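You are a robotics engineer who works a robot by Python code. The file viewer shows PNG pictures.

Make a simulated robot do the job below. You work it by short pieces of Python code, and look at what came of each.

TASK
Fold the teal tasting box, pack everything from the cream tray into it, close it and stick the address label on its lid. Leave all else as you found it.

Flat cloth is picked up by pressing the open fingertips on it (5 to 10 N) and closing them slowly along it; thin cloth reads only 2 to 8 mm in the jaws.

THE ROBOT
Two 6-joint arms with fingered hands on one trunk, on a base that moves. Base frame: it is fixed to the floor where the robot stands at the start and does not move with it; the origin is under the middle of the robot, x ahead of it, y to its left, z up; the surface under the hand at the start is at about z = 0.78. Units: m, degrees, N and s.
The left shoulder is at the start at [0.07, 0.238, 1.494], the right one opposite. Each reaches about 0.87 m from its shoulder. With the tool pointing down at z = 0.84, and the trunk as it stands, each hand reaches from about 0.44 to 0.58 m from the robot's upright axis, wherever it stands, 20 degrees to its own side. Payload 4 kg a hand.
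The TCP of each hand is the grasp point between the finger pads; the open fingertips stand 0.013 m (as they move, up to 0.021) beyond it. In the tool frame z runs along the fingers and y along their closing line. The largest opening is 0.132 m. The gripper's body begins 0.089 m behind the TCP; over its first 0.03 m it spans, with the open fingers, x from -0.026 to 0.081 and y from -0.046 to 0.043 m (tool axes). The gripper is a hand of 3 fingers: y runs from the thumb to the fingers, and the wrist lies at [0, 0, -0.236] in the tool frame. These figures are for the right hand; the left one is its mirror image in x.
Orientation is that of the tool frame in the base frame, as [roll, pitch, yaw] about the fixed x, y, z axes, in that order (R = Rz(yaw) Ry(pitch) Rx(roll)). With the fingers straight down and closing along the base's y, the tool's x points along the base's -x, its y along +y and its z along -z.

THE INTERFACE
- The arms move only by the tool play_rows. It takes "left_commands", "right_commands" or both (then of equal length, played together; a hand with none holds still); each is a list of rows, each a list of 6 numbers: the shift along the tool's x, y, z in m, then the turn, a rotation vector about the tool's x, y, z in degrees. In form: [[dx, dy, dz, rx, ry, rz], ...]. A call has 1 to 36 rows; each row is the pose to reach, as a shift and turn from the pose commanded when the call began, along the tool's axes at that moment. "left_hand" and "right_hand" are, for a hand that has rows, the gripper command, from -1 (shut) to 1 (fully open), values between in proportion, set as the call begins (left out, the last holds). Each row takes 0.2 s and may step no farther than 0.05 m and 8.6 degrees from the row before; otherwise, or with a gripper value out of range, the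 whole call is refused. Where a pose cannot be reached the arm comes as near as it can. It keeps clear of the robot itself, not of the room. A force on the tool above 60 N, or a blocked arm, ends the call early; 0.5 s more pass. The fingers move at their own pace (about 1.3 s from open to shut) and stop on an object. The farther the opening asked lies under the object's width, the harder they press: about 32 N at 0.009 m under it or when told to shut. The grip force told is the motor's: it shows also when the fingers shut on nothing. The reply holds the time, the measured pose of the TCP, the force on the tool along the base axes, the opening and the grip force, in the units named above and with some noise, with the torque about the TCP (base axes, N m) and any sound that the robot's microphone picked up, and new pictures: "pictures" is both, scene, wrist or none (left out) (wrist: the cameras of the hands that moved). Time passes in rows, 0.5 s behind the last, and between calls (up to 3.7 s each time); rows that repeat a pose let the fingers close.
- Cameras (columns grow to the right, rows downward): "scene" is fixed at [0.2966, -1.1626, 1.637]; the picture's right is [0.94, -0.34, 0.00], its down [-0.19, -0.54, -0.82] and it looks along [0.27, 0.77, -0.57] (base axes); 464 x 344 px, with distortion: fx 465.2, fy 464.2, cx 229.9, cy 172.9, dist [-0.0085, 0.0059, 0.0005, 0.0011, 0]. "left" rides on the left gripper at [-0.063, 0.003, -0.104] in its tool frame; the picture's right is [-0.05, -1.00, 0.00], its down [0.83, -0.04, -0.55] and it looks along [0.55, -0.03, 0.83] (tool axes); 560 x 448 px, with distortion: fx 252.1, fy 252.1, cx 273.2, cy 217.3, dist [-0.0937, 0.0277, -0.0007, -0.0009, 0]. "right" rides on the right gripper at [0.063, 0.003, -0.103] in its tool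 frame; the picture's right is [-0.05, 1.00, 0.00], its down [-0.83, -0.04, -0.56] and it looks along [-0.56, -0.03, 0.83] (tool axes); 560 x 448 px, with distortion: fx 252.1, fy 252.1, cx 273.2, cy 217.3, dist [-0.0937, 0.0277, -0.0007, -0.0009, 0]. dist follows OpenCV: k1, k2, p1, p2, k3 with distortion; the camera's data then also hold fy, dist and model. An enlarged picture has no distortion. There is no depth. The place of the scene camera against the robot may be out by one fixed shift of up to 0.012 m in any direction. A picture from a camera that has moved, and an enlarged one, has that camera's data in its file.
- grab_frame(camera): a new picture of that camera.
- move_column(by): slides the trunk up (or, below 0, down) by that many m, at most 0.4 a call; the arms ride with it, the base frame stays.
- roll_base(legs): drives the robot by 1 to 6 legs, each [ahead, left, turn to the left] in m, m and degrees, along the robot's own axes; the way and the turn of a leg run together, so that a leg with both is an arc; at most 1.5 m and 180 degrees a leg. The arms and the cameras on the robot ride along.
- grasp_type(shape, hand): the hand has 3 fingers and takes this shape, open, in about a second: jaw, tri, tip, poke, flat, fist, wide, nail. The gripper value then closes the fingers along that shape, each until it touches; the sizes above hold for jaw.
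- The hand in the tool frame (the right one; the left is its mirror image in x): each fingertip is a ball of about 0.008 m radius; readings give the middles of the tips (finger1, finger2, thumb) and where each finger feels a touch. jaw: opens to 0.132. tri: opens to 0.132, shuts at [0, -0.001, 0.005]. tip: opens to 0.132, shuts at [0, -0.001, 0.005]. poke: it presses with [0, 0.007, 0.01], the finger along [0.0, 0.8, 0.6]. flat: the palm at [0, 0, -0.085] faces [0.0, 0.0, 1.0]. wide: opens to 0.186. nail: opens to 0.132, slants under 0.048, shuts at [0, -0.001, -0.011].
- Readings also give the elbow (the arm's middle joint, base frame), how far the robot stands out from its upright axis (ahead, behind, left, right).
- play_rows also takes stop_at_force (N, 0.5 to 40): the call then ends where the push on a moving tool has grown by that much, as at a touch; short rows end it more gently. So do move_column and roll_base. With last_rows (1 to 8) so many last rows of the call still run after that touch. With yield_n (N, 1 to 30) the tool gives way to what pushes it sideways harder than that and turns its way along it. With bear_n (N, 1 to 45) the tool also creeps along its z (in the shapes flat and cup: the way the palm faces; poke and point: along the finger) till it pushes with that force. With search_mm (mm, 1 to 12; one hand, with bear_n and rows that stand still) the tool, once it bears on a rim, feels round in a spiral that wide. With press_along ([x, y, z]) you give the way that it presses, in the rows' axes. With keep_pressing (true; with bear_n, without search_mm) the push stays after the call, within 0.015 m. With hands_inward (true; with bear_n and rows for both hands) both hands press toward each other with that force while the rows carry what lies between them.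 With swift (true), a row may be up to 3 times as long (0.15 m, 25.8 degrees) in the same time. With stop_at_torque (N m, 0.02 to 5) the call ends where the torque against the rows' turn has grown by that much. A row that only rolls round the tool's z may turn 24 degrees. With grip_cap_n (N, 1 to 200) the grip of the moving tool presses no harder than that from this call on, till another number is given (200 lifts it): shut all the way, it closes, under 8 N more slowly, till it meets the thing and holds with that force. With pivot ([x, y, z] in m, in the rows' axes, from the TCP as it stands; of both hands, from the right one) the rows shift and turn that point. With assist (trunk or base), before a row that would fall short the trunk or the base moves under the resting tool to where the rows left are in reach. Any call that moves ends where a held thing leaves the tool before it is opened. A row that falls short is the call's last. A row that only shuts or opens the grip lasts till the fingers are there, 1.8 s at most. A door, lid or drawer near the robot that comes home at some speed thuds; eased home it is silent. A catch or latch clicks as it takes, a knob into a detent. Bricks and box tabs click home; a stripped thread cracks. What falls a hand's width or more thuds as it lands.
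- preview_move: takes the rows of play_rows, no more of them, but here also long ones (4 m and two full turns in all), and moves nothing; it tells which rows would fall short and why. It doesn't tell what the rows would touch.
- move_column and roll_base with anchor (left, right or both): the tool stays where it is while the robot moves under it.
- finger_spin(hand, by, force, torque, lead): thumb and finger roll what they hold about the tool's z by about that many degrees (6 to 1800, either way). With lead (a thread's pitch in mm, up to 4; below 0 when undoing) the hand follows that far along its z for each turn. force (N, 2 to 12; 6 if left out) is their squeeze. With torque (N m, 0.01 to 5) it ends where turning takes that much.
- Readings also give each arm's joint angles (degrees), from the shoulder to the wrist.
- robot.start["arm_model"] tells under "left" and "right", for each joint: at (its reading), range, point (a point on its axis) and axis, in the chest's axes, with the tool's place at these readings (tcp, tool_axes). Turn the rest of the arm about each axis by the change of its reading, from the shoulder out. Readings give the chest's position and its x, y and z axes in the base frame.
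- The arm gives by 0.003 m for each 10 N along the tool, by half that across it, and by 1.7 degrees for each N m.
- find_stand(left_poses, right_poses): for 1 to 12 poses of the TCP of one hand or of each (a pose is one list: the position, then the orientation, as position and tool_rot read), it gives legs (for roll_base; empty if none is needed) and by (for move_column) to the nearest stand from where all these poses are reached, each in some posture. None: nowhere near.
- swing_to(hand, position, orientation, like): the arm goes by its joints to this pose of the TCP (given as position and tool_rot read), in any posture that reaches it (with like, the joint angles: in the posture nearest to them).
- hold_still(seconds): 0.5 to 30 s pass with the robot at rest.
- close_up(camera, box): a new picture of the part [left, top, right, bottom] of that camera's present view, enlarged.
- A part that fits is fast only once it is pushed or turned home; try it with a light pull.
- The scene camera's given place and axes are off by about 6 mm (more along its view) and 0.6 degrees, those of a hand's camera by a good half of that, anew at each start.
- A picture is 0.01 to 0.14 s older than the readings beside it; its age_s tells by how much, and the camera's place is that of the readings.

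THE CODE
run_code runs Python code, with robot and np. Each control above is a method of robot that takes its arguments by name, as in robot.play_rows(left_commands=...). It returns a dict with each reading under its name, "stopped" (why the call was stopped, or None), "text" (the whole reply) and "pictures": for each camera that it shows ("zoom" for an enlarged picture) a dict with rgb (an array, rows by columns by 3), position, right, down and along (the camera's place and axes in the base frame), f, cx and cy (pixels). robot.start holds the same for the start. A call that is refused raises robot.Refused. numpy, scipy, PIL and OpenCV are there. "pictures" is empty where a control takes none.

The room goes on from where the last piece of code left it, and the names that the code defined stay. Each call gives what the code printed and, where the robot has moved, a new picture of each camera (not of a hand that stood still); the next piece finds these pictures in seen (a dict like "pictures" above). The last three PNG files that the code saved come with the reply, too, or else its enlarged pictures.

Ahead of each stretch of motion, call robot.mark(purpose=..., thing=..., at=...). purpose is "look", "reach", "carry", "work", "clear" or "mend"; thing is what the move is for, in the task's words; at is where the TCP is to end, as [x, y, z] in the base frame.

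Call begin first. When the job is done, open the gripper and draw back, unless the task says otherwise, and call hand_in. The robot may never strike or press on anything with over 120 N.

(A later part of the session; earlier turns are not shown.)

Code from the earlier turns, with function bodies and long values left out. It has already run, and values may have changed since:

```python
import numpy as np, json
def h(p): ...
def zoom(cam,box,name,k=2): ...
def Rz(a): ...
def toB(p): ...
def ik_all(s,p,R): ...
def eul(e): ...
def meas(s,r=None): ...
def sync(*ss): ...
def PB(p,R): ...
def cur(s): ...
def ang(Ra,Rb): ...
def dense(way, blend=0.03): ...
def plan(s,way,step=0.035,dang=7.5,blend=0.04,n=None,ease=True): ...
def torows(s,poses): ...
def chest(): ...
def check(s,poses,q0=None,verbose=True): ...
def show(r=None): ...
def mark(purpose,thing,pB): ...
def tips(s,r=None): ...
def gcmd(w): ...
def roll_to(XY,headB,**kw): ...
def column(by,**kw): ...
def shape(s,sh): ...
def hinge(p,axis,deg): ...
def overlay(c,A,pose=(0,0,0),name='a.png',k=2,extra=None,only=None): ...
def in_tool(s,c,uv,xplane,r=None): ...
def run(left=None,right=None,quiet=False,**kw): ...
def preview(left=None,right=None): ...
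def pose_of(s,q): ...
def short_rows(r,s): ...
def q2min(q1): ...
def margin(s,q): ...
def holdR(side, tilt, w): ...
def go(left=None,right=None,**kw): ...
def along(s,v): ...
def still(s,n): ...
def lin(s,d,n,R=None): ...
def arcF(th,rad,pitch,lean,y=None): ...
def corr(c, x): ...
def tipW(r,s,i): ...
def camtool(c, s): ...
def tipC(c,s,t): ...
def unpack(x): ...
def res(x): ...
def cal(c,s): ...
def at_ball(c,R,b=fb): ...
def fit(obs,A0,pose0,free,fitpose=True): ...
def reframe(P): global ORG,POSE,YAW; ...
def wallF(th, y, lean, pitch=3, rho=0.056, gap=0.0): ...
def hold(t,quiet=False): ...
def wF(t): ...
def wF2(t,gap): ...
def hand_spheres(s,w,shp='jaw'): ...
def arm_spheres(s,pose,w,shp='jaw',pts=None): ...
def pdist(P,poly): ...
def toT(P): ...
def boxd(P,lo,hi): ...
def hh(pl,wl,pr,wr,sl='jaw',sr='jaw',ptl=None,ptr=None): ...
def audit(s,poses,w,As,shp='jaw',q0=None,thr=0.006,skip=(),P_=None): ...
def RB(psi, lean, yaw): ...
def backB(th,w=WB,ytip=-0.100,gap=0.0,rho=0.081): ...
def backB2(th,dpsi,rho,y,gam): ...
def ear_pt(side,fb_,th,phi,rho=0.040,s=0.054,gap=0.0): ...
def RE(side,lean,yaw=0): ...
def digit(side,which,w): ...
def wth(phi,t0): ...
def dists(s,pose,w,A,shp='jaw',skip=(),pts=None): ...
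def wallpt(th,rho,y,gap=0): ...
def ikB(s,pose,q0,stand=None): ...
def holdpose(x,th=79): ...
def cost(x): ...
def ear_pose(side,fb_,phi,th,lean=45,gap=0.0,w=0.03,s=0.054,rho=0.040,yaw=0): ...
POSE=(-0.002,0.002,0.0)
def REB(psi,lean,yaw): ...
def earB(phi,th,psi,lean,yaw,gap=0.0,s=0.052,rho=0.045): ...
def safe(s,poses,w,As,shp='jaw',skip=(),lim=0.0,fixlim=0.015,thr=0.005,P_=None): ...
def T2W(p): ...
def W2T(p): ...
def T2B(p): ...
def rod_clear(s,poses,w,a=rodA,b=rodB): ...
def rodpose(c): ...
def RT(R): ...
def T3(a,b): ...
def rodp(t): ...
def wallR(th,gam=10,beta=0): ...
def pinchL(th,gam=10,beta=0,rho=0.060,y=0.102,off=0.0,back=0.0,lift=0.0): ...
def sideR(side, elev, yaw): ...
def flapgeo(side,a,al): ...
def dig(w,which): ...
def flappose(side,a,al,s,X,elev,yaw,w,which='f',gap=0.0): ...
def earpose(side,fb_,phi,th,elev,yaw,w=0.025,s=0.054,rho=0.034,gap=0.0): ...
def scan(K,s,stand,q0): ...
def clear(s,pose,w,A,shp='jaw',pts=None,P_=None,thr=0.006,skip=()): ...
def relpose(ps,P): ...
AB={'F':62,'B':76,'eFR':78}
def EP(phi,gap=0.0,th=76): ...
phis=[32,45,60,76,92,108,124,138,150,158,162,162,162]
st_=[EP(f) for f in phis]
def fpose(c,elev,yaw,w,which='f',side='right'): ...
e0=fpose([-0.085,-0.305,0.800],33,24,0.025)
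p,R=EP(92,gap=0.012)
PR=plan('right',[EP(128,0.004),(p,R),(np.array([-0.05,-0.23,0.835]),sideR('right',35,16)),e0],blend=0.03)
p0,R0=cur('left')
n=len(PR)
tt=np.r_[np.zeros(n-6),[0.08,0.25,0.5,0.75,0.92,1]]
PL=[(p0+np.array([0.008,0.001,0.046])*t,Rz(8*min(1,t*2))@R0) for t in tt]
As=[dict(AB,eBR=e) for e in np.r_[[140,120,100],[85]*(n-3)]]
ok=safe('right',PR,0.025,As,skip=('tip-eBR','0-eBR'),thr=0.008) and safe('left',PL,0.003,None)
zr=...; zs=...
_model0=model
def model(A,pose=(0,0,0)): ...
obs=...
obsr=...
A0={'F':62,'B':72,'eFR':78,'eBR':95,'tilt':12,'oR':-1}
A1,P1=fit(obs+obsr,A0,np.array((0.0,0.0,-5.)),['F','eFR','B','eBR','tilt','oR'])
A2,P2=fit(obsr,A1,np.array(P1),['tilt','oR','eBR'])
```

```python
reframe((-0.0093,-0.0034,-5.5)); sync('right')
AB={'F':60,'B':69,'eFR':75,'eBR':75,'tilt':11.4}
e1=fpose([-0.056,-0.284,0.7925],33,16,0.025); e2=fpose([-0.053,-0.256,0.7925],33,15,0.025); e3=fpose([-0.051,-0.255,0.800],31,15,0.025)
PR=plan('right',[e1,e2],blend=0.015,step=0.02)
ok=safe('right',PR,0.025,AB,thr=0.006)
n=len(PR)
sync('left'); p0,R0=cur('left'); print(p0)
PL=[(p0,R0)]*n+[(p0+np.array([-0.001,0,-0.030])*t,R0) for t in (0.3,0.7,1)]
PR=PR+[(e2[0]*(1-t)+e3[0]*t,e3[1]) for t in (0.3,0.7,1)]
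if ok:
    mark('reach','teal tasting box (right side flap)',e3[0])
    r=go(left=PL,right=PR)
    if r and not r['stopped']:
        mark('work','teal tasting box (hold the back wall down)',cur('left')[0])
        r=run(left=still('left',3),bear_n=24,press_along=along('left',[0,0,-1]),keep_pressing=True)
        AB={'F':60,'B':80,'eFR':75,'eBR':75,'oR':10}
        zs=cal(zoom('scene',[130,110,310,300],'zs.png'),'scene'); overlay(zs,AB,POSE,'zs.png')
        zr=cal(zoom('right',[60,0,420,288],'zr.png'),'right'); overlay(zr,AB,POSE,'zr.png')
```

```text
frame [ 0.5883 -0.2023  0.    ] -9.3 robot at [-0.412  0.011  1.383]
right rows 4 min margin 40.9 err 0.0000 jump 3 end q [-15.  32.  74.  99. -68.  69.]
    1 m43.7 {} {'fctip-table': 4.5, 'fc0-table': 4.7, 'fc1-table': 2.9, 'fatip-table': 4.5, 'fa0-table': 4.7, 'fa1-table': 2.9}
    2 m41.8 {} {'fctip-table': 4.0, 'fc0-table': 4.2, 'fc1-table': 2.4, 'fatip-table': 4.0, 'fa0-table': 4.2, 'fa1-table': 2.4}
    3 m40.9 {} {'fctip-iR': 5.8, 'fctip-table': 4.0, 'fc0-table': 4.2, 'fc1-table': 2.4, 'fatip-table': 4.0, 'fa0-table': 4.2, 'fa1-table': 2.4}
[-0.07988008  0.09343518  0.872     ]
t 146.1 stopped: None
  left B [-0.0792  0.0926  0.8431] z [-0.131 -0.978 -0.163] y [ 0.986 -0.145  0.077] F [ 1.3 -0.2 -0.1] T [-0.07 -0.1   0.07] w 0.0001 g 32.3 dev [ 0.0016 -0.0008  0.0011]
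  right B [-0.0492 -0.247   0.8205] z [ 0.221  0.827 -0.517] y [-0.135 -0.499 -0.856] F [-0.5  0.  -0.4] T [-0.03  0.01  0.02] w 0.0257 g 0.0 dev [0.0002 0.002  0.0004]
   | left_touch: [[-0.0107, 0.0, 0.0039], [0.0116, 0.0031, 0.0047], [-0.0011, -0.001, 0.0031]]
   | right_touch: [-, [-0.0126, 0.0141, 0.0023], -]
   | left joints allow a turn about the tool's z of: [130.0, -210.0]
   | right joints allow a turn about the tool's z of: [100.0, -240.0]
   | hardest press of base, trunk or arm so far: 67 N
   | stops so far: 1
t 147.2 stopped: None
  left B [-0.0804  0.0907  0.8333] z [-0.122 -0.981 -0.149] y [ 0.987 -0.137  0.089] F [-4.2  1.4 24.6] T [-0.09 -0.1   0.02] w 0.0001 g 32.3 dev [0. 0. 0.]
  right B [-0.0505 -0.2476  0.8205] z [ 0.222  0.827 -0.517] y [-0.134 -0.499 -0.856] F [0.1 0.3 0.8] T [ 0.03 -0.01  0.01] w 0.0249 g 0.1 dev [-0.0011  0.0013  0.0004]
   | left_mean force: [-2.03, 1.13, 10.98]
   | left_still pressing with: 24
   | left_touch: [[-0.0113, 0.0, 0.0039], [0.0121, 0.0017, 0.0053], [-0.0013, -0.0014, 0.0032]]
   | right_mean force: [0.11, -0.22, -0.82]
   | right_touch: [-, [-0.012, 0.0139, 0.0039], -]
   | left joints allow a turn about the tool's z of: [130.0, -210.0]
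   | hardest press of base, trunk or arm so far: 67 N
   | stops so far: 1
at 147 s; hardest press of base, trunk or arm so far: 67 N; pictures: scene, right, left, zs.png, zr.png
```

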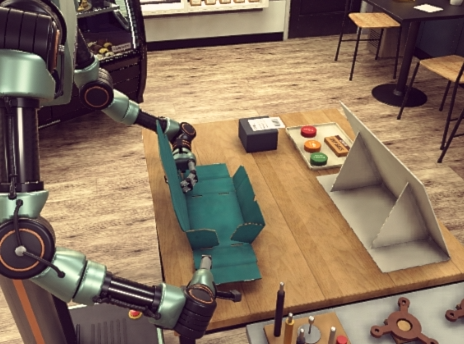

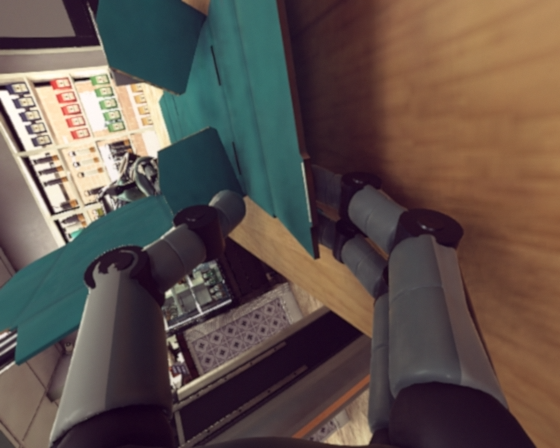

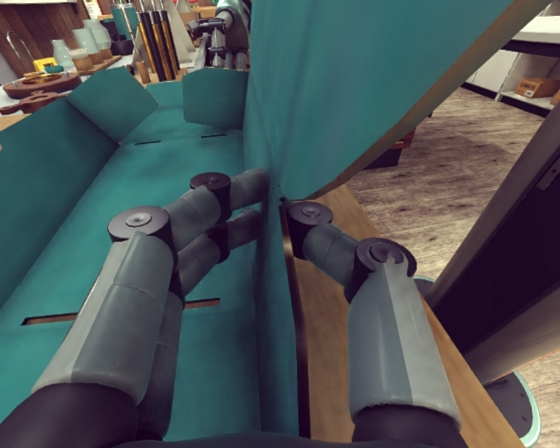

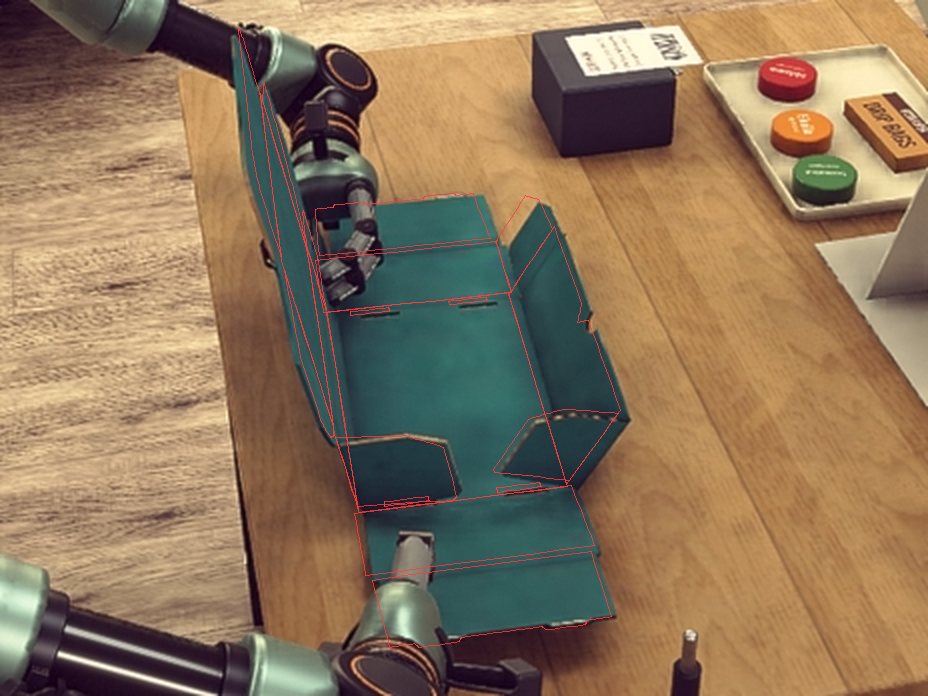

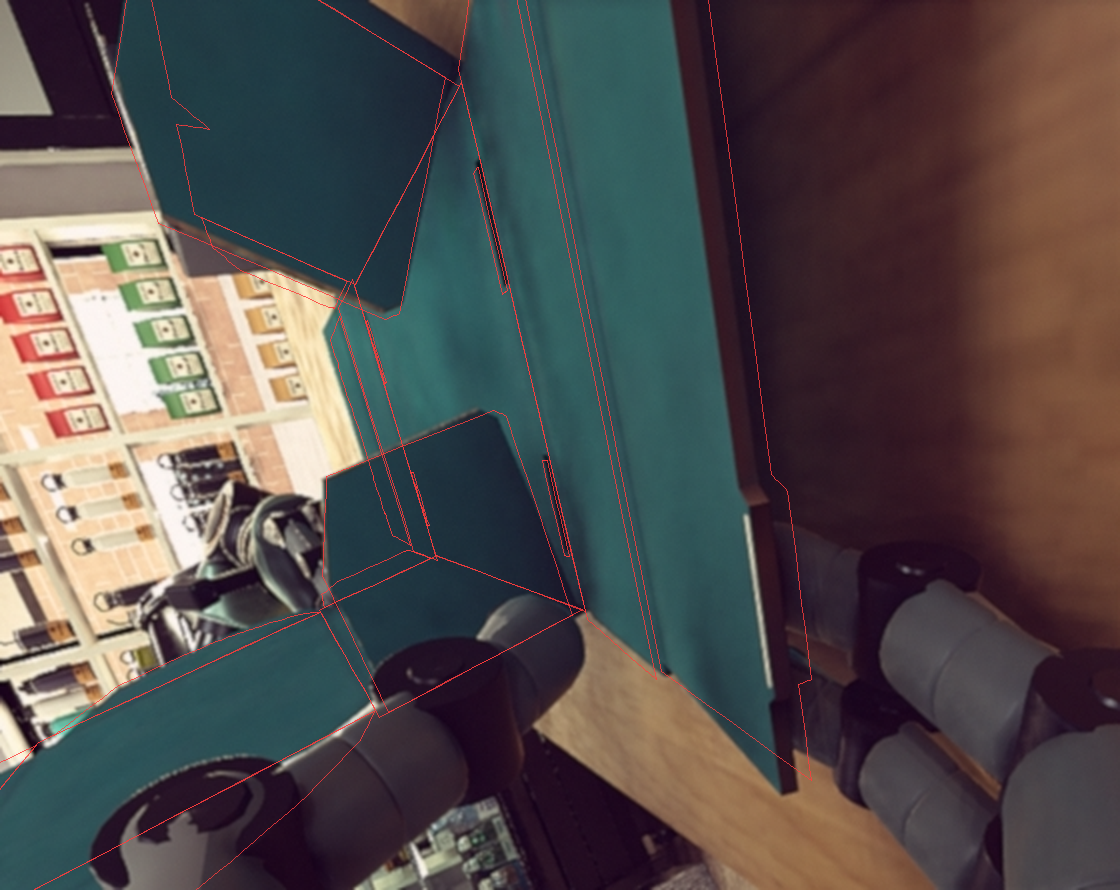

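```python
obs=[(zs,h(a),n,i) for a,n,i in [((616,617),'iR',1),((601,553),'oR',1),((630,418),'F',5),((565,234),'F',1),((485,196),'iL',1),((497,303),'slotL0',1),((360,315),'slotL1',1),((459,493),'eBR',2),((449,440),'eBR',3),((338,441),'eBR',5),((503,470),'eFR',2)]]
obsr=[(zr,h(a),n,i) for a,n,i in [((478,161),'slotR0',1),((506,290),'slotR0',0),((546,458),'slotR1',0),((567,552),'slotR1',1),((783,793),'iR',10),((668,674),'oR',2),((485,410),'eBR',2),((327,478),'eBR',3),((385,311),'eFR',2)]]
A1,P1=fit(obs+obsr,dict(AB,iR=2),np.array((0.0,0.0,-1.)),['F','eFR','B','eBR','oR','iR'])
reframe(P1); sync('right'); AB=dict(A1)
print(tips('right').round(4))
def FP(a,al,s,gap=0.0,w=0.025):
    t=a+al
    return flappose('right',a,al,s,np.interp(t,[10,50,100,150],[-0.052,-0.042,-0.028,-0.012]),np.interp(t,[10,45,100,150],[31,24,28,52]),np.interp(t,[10,50,100,150],[15,12,8,3]),w,'f',gap)
seq=[(14,3),(22,4),(32,5),(43,6),(54,7),(65,8),(75,9),(83,10),(88,11),(89,12),(89,12),(89,12)]
K=[FP(a,al,0.056) for a,al in seq]
As=[dict(AB,oR=a,iR=al) for a,al in seq]
print(cur('right')[0],K[0][0])
ok=safe('right',K,0.025,As,skip=('tip-iR','0-iR'),thr=0.008)
```

```text
pose [ 0.0043 -0.0043 -1.055 ] {'F': 57.9, 'eFR': 74.8, 'B': 78.8, 'eBR': 80.3, 'oR': 8.6, 'iR': 7.1} err mm [2.4 2.2 1.  2.5 0.6 1.  1.7 1.  2.8 0.8 2.6 1.  2.  1.5 0.7 1.6 0.8 2.4 2.9 2.9]
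frame [ 0.5919 -0.2073  0.    ] -10.35 robot at [-0.42   0.007  1.384]
[[-0.0397 -0.2533  0.7997]
 [-0.0627 -0.248   0.8008]
 [-0.0466 -0.2299  0.8366]]
[-0.05032915 -0.24426394  0.8205    ] [-0.04880566 -0.24804605  0.8279912 ]
right rows 12 min margin 33.3 err 0.0000 jump 6 end q [-14.  24. 102.  84. -74.  96.]
at 147 s; hardest press of base, trunk or arm so far: 67 N; pictures: none, as the robot has not moved
```

```python
seq=[(14,8),(22,9),(32,10),(43,11),(54,12),(64,13),(64,13),(64,13)]
K=[FP(a,al,0.056) for a,al in seq]
if safe('right',K,0.025,[dict(AB,oR=a,iR=al) for a,al in seq],skip=('tip-iR','0-iR'),thr=0.008):
    mark('work','teal tasting box (right side wall)',K[-1][0])
    r=go(right=K)
    A_=dict(AB,oR=64,iR=13)
    zs=cal(zoom('scene',[130,130,310,300],'zs.png'),'scene'); overlay(zs,A_,POSE,'zs.png')
    zl=cal(zoom('left',[0,0,300,240],'zl.png'),'left'); overlay(zl,A_,POSE,'zl.png')
```

```text
right rows 8 min margin 42.2 err 0.0000 jump 6 end q [-17.  34.  96.  99. -69.  87.]
t 150.0 stopped: None
  left B [-0.0862  0.0931  0.8332] z [-0.102 -0.983 -0.151] y [ 0.989 -0.117  0.09 ] F [-3.7  1.3 23.7] T [-0.1  -0.1   0.02] w 0.0001 g 32.4 dev [ 0.0004 -0.0003 -0.0001]
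  right B [-0.0309 -0.1736  0.9259] z [ 0.152  0.885 -0.44 ] y [-0.078 -0.433 -0.898] F [-0.4 -1.9  0.2] T [ 0.   -0.01  0.  ] w 0.0253 g 0.1 dev [ 0.0027 -0.001  -0.0012]
   | left_mean force: [-3.59, 1.3, 23.97]
   | left_still pressing with: 24
   | left_touch: [[-0.0115, 0.0008, 0.0047], [0.0128, 0.0026, 0.0048], [-0.0012, -0.0017, 0.0032]]
   | right_mean force: [-0.1, -0.58, -0.26]
   | right_touch: [-, [-0.0159, 0.0186, 0.0135], -]
   | right joints allow a turn about the tool's z of: [80.0, -260.0]
   | hardest press of base, trunk or arm so far: 67 N
   | stops so far: 1
at 150 s; hardest press of base, trunk or arm so far: 67 N; pictures: scene, right, zs.png, zl.png
```

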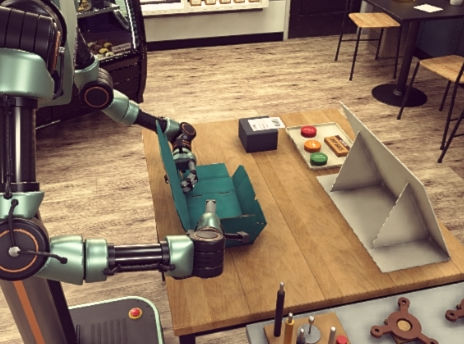

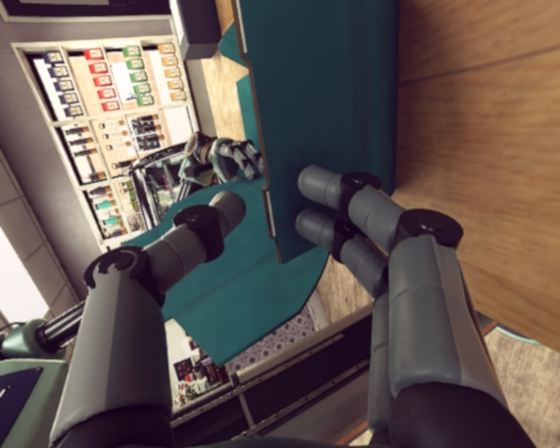

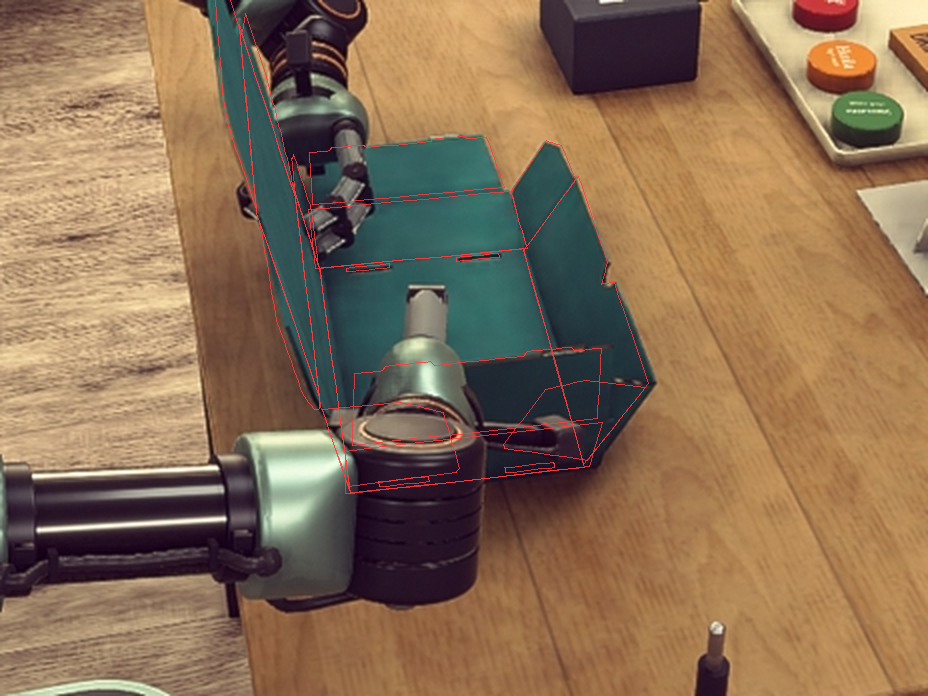

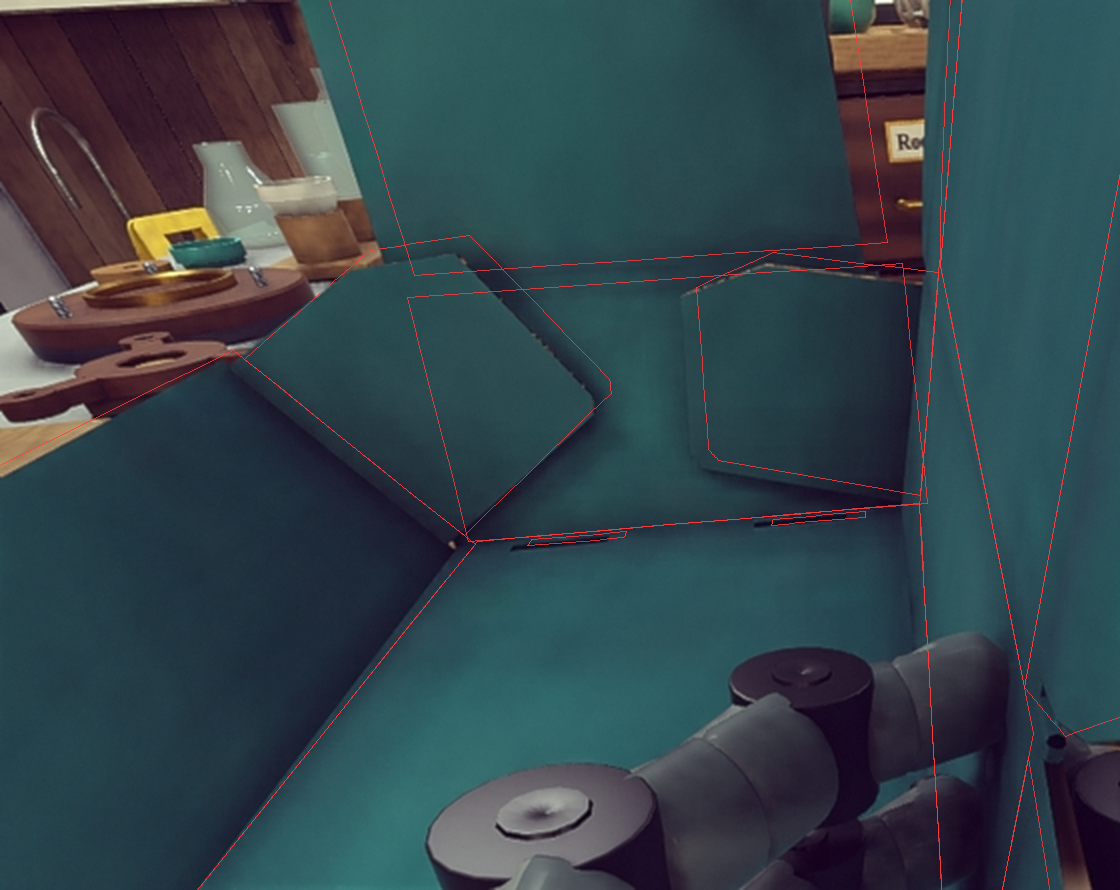

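```python
obsl=[(zl,h(a),n,i) for a,n,i in [((511,549),'slotR0',1),((754,525),'slotR1',0),((458,255),'eFR',3),((594,395),'eFR',2),((222,357),'F',5),((683,297),'eBR',3),((765,266),'eBR',4),((699,462),'eBR',2),((858,240),'iR',11),((383,262),'iR',0)]]
obs=[(zs,h(a),n,i) for a,n,i in [((657,382),'F',5),((484,135),'iL',1),((500,254),'slotL0',1),((348,268),'slotL1',1),((612,345),'iR',1),((597,468),'oR',0)]]
A1,P1=fit(obs+obsl,A_,np.array((0.0,0.0,1.)),['F','eFR','B','eBR','oR','iR'])
reframe(P1); sync('right'); AB=dict(A1)
print(tips('right').round(4),toB(meas('left')[0]))
seq=[(72,14),(80,15),(87,17),(89,22),(89,29),(89,36),(89,36),(89,36)]
K=[FP(a,al,0.056) for a,al in seq]
print(cur('right')[0],K[0][0])
ok=safe('right',K,0.025,[dict(AB,oR=a,iR=al,B=86) for a,al in seq],skip=('tip-iR','0-iR'),thr=0.008)
```

```text
pose [0.0031 0.0005 0.8973] {'F': 59.3, 'eFR': 84.9, 'B': 80.7, 'eBR': 76.8, 'oR': 69.1, 'iR': 2.1} err mm [3.1 1.1 1.6 3.  0.7 2.7 0.2 1.2 3.3 0.4 2.2 1.3 4.  2.5 3.7 2.9]
frame [ 0.595  -0.2073  0.    ] -9.46 robot at [-0.423  0.013  1.383]
[[-0.0253 -0.1802  0.9046]
 [-0.0486 -0.1763  0.9057]
 [-0.034  -0.1605  0.9432]] [-0.08777462  0.09395533  0.8332    ]
[-0.03671727 -0.17359167  0.9259    ] [-0.03115201 -0.15331312  0.93432467]
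right rows 8 min margin 23.1 err 0.0000 jump 7 end q [ -8.  14. 106.  62. -85. 104.]
at 150 s; hardest press of base, trunk or arm so far: 67 N; pictures: none, as the robot has not moved
```

```python
sync('left'); p0,R0=cur('left')
PL=[(p0+np.array([0.008,0,0.0004])*t,R0) for t in (0,0.2,0.6,1,1,1,1,1)]
if ok:
    mark('work','teal tasting box (right side wall)',K[-1][0])
    r=go(left=PL,right=K)
    A_=dict(AB,oR=89,iR=36,B=86,eFR=90,eBR=90)
    zs=cal(zoom('scene',[130,130,310,300],'zs.png'),'scene'); overlay(zs,A_,POSE,'zs.png')
    zl=cal(zoom('left',[0,0,300,240],'zl.png'),'left'); overlay(zl,A_,POSE,'zl.png')
```

```text
t 151.9 stopped: None
  left B [-0.0809  0.0951  0.8333] z [-0.124 -0.981 -0.147] y [ 0.987 -0.137  0.082] F [-7.7 -0.2 27.2] T [-0.14  0.1   0.05] w 0.0001 g 31.9 dev [-0.0011  0.0012 -0.0003]
  right B [-0.0189 -0.0859  0.9356] z [ 0.077  0.762 -0.643] y [-0.058 -0.64  -0.766] F [-0.1 -1.3  1.1] T [-0.04 -0.03  0.04] w 0.0253 g 0.0 dev [ 0.0002 -0.0007  0.0026]
   | left_mean force: [-7.31, 1.53, 27.05]
   | left_touch: [[-0.0113, 0.0, 0.0038], [0.0118, 0.0006, 0.0041], [-0.0007, -0.002, 0.0038]]
   | right_mean force: [-0.75, -1.64, 0.87]
   | right_touch: [-, [-0.0164, 0.0199, 0.0133], -]
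   | left joints allow a turn about the tool's z of: [130.0, -210.0]
   | right joints allow a turn about the tool's z of: [60.0, -270.0]
   | hardest press of base, trunk or arm so far: 67 N
   | stops so far: 1
at 152 s; hardest press of base, trunk or arm so far: 67 N; pictures: scene, right, left, zs.png, zl.png
```

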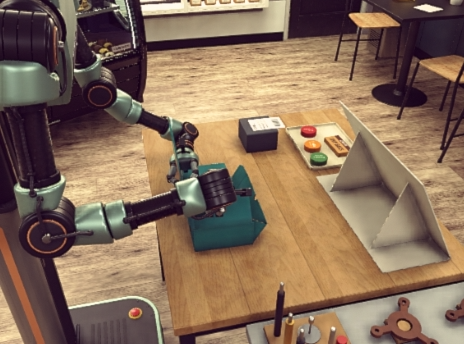

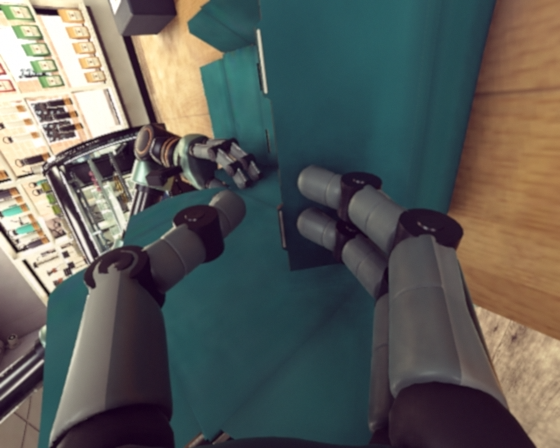

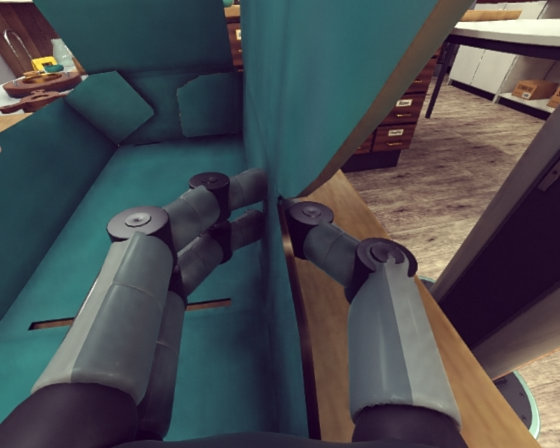

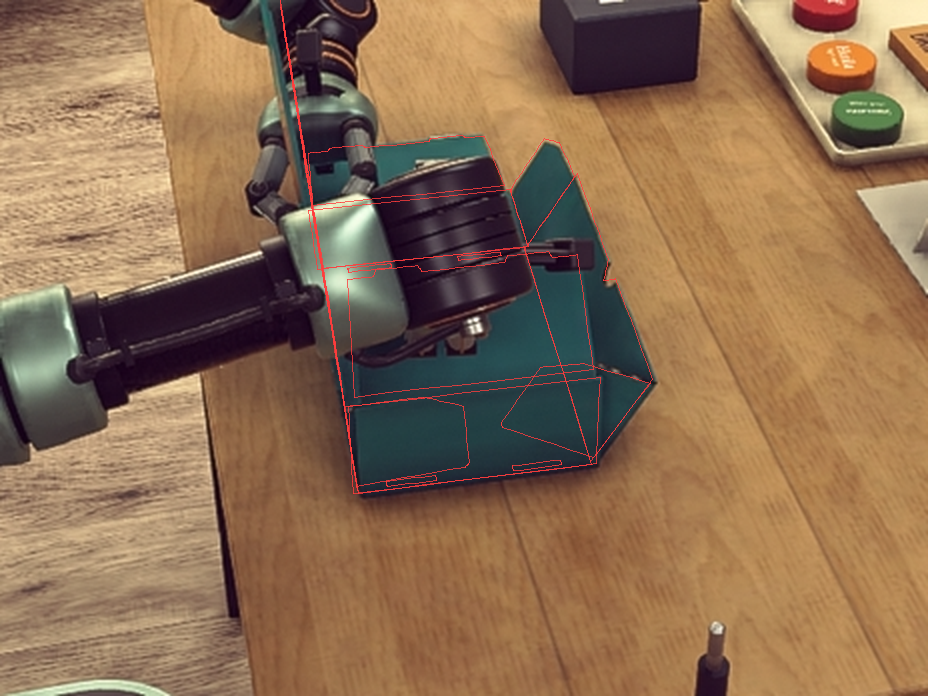

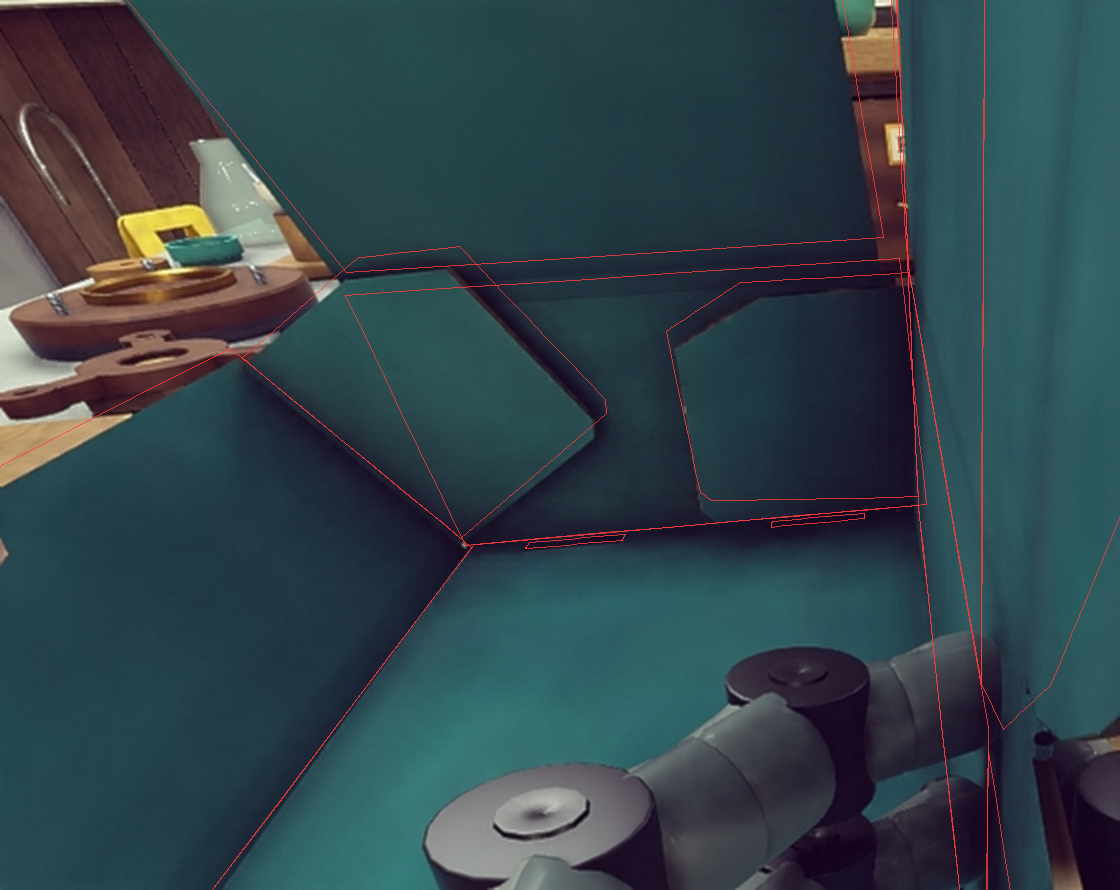

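```python
sync('left'); p0,R0=cur('left')
aa=92
K=[flappose('right',aa,42,0.056,-0.016,46,4,0.025,'f'),flappose('right',aa,51,0.054,-0.012,52,2,0.025,'f'),flappose('right',aa,58,0.044,-0.008,55,1,0.025,'f'),
   flappose('right',aa,59,0.031,-0.004,56,0,0.025,'f'),flappose('right',aa,59,0.019,-0.002,58,0,0.025,'f'),flappose('right',aa,61,0.057,0.0,65,0,0.025,'th'),flappose('right',aa,63,0.055,0.0,68,0,0.025,'th')]
als=[42,51,58,59,59,61,63]
print(cur('right')[0],[k[0].round(3) for k in K])
ok=safe('right',K,0.025,[dict(AB,oR=aa,iR=al,B=85,eFR=100,eBR=92) for al in als],skip=('tip-iR','0-iR'),thr=0.012)
PL=[(p0+np.array([-0.0012,0,0]),R0)]
if ok:
    mark('work','teal tasting box (right inner wall)',K[-1][0])
    r=go(left=PL,right=K+[K[-1]]*2)
    A_=dict(AB,oR=aa,iR=63,B=85,eFR=100,eBR=92)
    zs=cal(zoom('scene',[130,130,310,300],'zs.png'),'scene'); overlay(zs,A_,POSE,'zs.png')
    zl=cal(zoom('left',[0,0,300,240],'zl.png'),'left'); overlay(zl,A_,POSE,'zl.png')
```

```text
[-0.01910414 -0.08518423  0.93300614] [array([-0.015, -0.071,  0.927]), array([-0.012, -0.063,  0.919]), array([-0.008, -0.066,  0.908]), array([-0.004, -0.076,  0.901]), array([-0.002, -0.086,  0.894]), array([ 0.   , -0.087,  0.89 ]), array([ 0.   , -0.088,  0.889])]
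right rows 7 min margin 4.8 err 0.0000 jump 12 end q [   0.   -5.  103.   18. -102.   97.]
t 154.0 stopped: None
  left B [-0.0816  0.0943  0.8334] z [-0.123 -0.981 -0.149] y [ 0.987 -0.137  0.085] F [-4.4 -0.2 23.1] T [-0.14  0.03  0.05] w 0.0001 g 31.8 dev [ 0.0004 -0.0008  0.0001]
  right B [-0.0013 -0.0872  0.8908] z [ 0.004  0.379 -0.925] y [ 0.005 -0.925 -0.379] F [-1.7  0.9  6.5] T [0.08 0.04 0.07] w 0.0254 g 0.1 dev [-0.0013  0.001   0.0018]
   | left_mean force: [-4.72, 0.4, 24.41]
   | left_touch: [[-0.0107, 0.0004, 0.0039], [0.0114, 0.0013, 0.0047], [-0.0005, -0.0027, 0.003]]
   | right_mean force: [-1.36, 1.16, 6.04]
   | right_touch: [-, [-0.0139, 0.0213, 0.0156], [0.0003, -0.0244, 0.0132]]
   | left joints allow a turn about the tool's z of: [130.0, -210.0]
   | right joints allow a turn about the tool's z of: [70.0, -270.0]
   | hardest press of base, trunk or arm so far: 67 N
   | stops so far: 1
at 154 s; hardest press of base, trunk or arm so far: 67 N; pictures: scene, right, zs.png, zl.png
```

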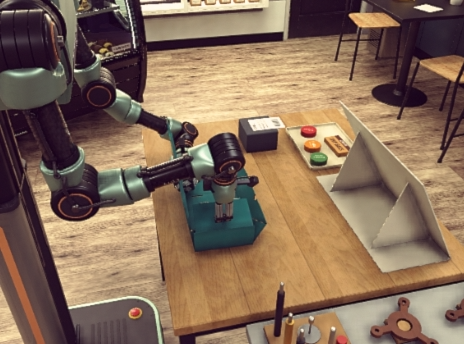

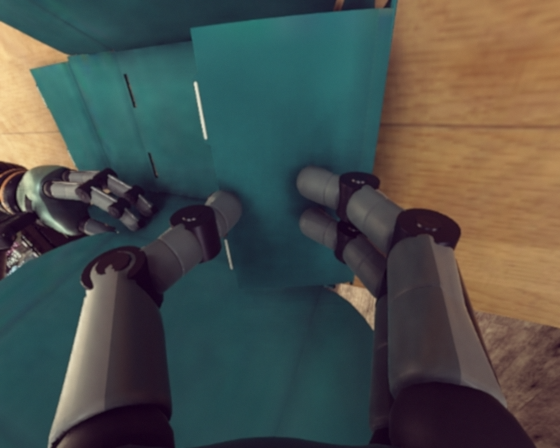

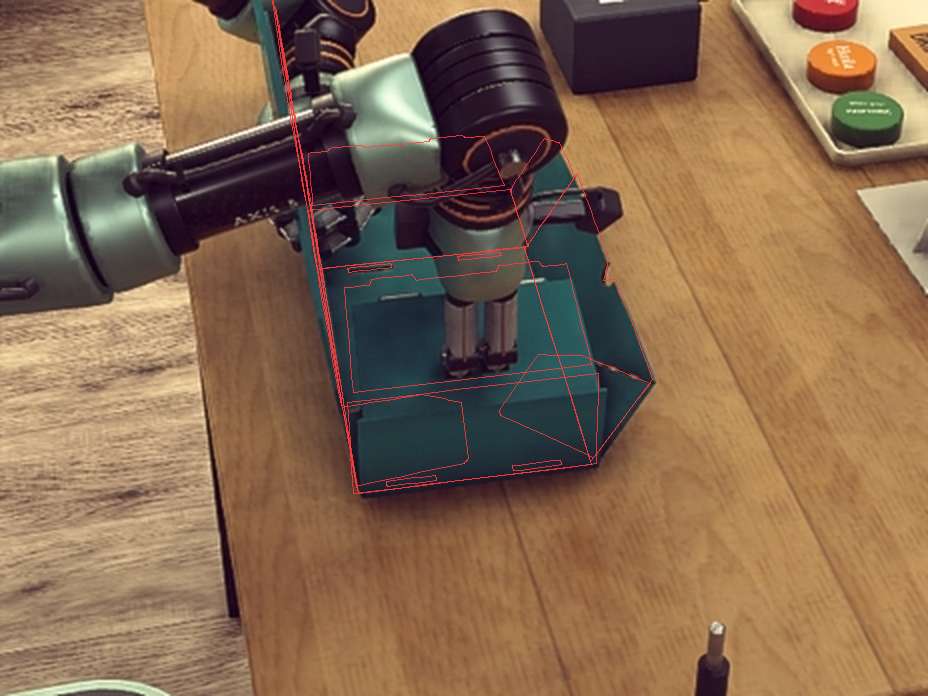

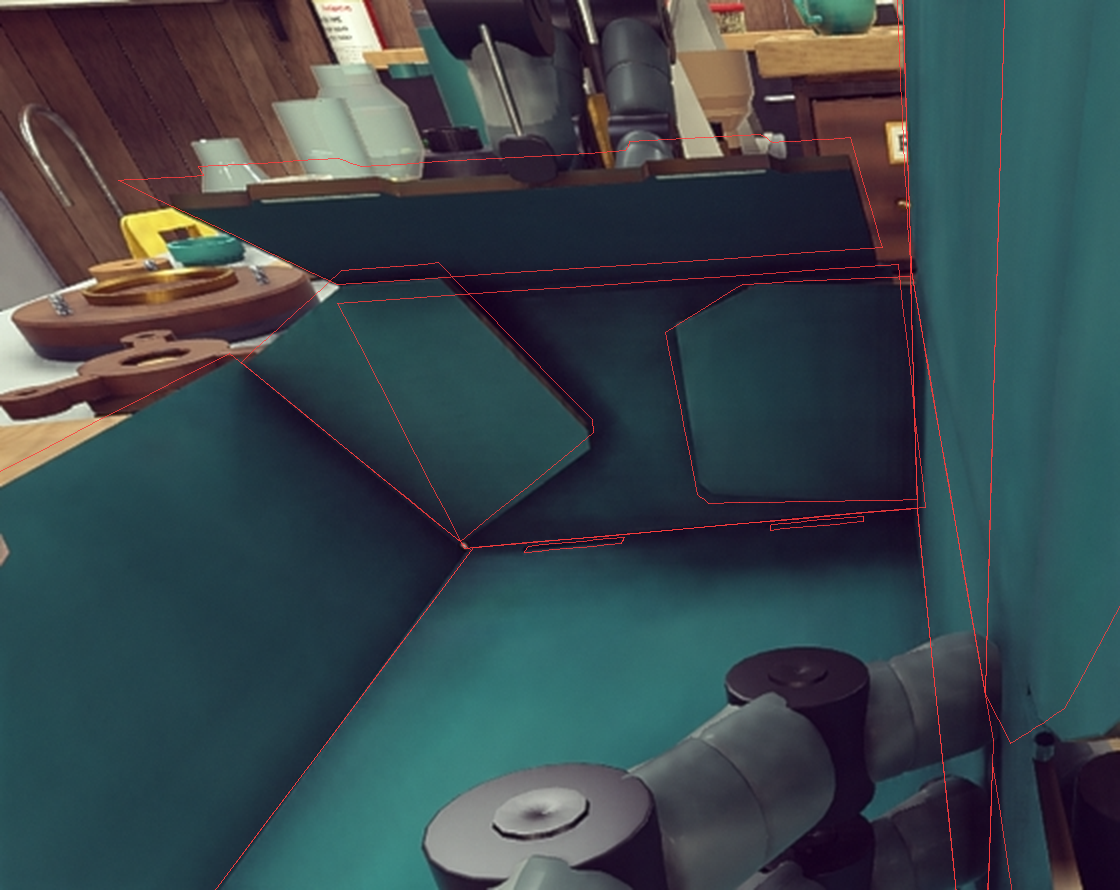

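```python
rr=cal(seen['right'],'right') if False else cal(robot.grab_frame(camera='right')['pictures']['right'],'right')
obs=[(zl,h(a),n,i) for a,n,i in [((174,208),'iR',1),((850,170),'iR',10),((441,279),'eFR',3),((590,446),'eFR',2),((678,337),'eBR',3)]]
obs+=[(zs,h(a),n,i) for a,n,i in [((657,382),'F',5),((607,388),'oR',1),((357,420),'oR',2),((573,277),'iR',1),((349,300),'iR',10),((597,468),'oR',0),((359,495),'oR',3)]]
obs+=[(rr,(192,27),'iR',1),(rr,(238,287),'iR',10),(rr,(124,74),'slotL0',1),(rr,(155,178),'slotL1',1)]
A1,P1=fit(obs,A_,np.array((0.0,0.0,0.)),['F','eFR','B','eBR','oR','iR'])
overlay(rr,A1,P1,'rr.png')
T=tips('right'); C2,d,m=flapgeo('right',A1['oR'],A1['iR']); print(T.round(4),(T-C2)@d,(T-C2)@m)
```

```text
pose [ 0.0011 -0.0016  0.4099] {'F': 61.8, 'eFR': 106.2, 'B': 80.8, 'eBR': 112.5, 'oR': 83.3, 'iR': 75.8} err mm [2.  1.5 1.3 2.2 0.  3.9 1.1 2.8 1.9 3.3 2.7 1.5 1.8 0.5 2.4 3. ]
[[ 0.0112 -0.1036  0.8792]
 [-0.013  -0.1048  0.8774]
 [-0.0015 -0.0645  0.8963]] [0.02568263 0.02390292 0.06828654] [0.00952337 0.00828713 0.01162793]
at 154 s; hardest press of base, trunk or arm so far: 67 N; pictures: rr.png
```

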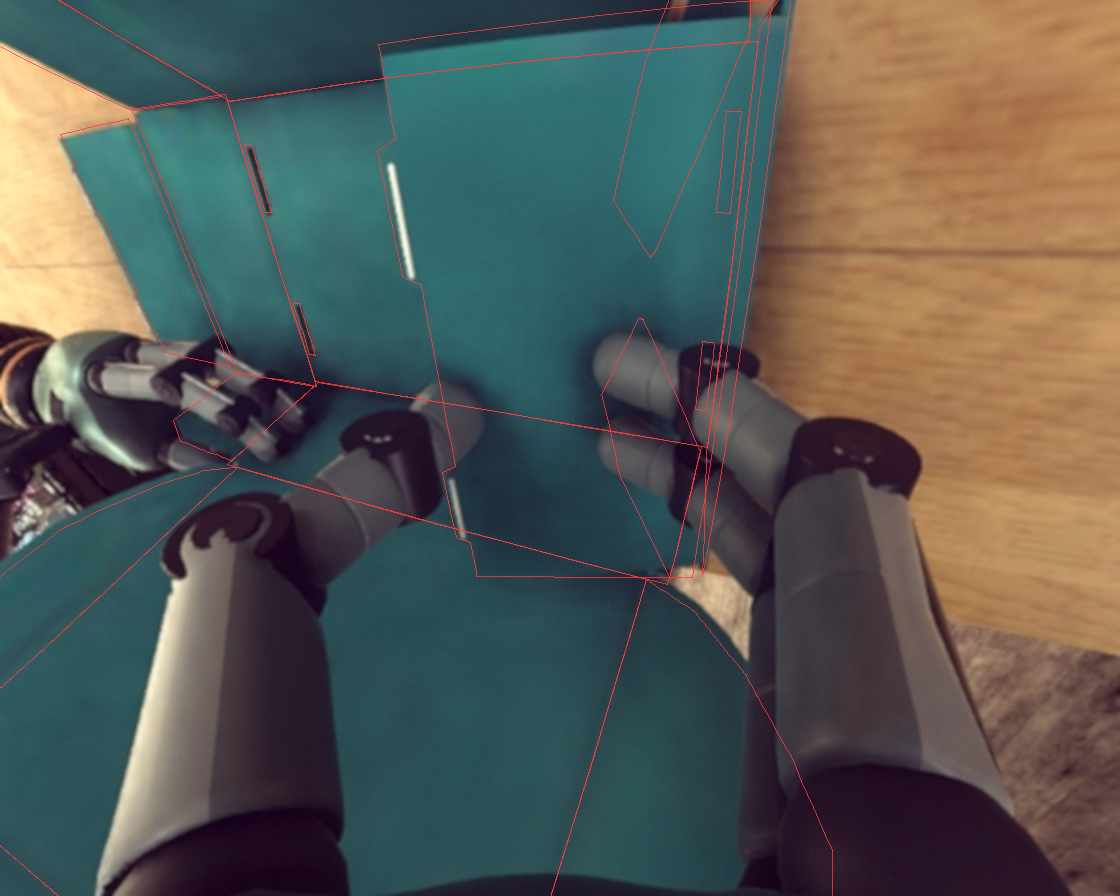

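```python
reframe((0.001,-0.001,0.3)); sync('right'); AB=dict(A1,B=84,eBR=100)
def thp(c,elev,w,side='right',yaw=0): return fpose(c,elev,yaw,w,'th',side)
K=[thp([-0.001,-0.0645,0.8950],70,0.040),thp([-0.001,-0.0645,0.8940],72,0.058),thp([-0.001,-0.0645,0.8930],73,0.074),thp([-0.001,-0.0645,0.8930],73,0.074)]
ok=safe('right',K,[0.04,0.058,0.074,0.074],AB,skip=('tip-iR','0-iR'),thr=0.012)
if ok:
    mark('work','teal tasting box (right inner wall)',K[-1][0])
    r=go(right=K,right_hand=gcmd(0.074))
    print(tips('right').round(4))
    zs=cal(zoom('scene',[130,130,310,300],'zs.png'),'scene'); overlay(zs,AB,POSE,'zs.png')
    zl=cal(zoom('left',[0,0,300,240],'zl.png'),'left'); overlay(zl,AB,POSE,'zl.png')
```

```text
frame [ 0.5959 -0.2085  0.    ] -9.16 robot at [-0.426  0.018  1.383]
right rows 4 min margin 4.6 err 0.0000 jump 3 end q [   1.   -4.  103.   13. -102.   96.]
    0 m4.6 {} {'fctip-oR': 11.2, 'fatip-oR': 11.2}
    1 m4.8 {} {'fctip-oR': 6.6, 'fatip-oR': 6.6}
t 155.3 stopped: None
  left B [-0.0819  0.0974  0.8334] z [-0.126 -0.981 -0.147] y [ 0.987 -0.139  0.082] F [-5.4 -0.5 23.7] T [-0.13  0.07  0.04] w 0.0001 g 32.1 dev [0.0007 0.0008 0.0001]
  right B [-0.0015 -0.1115  0.8832] z [-0.004  0.289 -0.957] y [-0.004 -0.957 -0.289] F [-0.9  0.4  3. ] T [ 0.12 -0.01  0.04] w 0.0781 g 0.0 dev [-0.0005 -0.0019 -0.0002]
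   | left_touch: [[-0.0112, -0.0001, 0.0043], [0.0123, 0.0013, 0.0045], [0.0004, -0.0031, 0.0027]]
   | right_touch: [-, -, [0.0022, -0.0577, 0.0111]]
   | right joints allow a turn about the tool's z of: [70.0, -260.0]
   | hardest press of base, trunk or arm so far: 67 N
   | stops so far: 1
[[ 0.0102 -0.1533  0.8639]
 [-0.0138 -0.1528  0.8657]
 [-0.0012 -0.0586  0.8957]]
at 156 s; hardest press of base, trunk or arm so far: 67 N; pictures: scene, right, zs.png, zl.png
```

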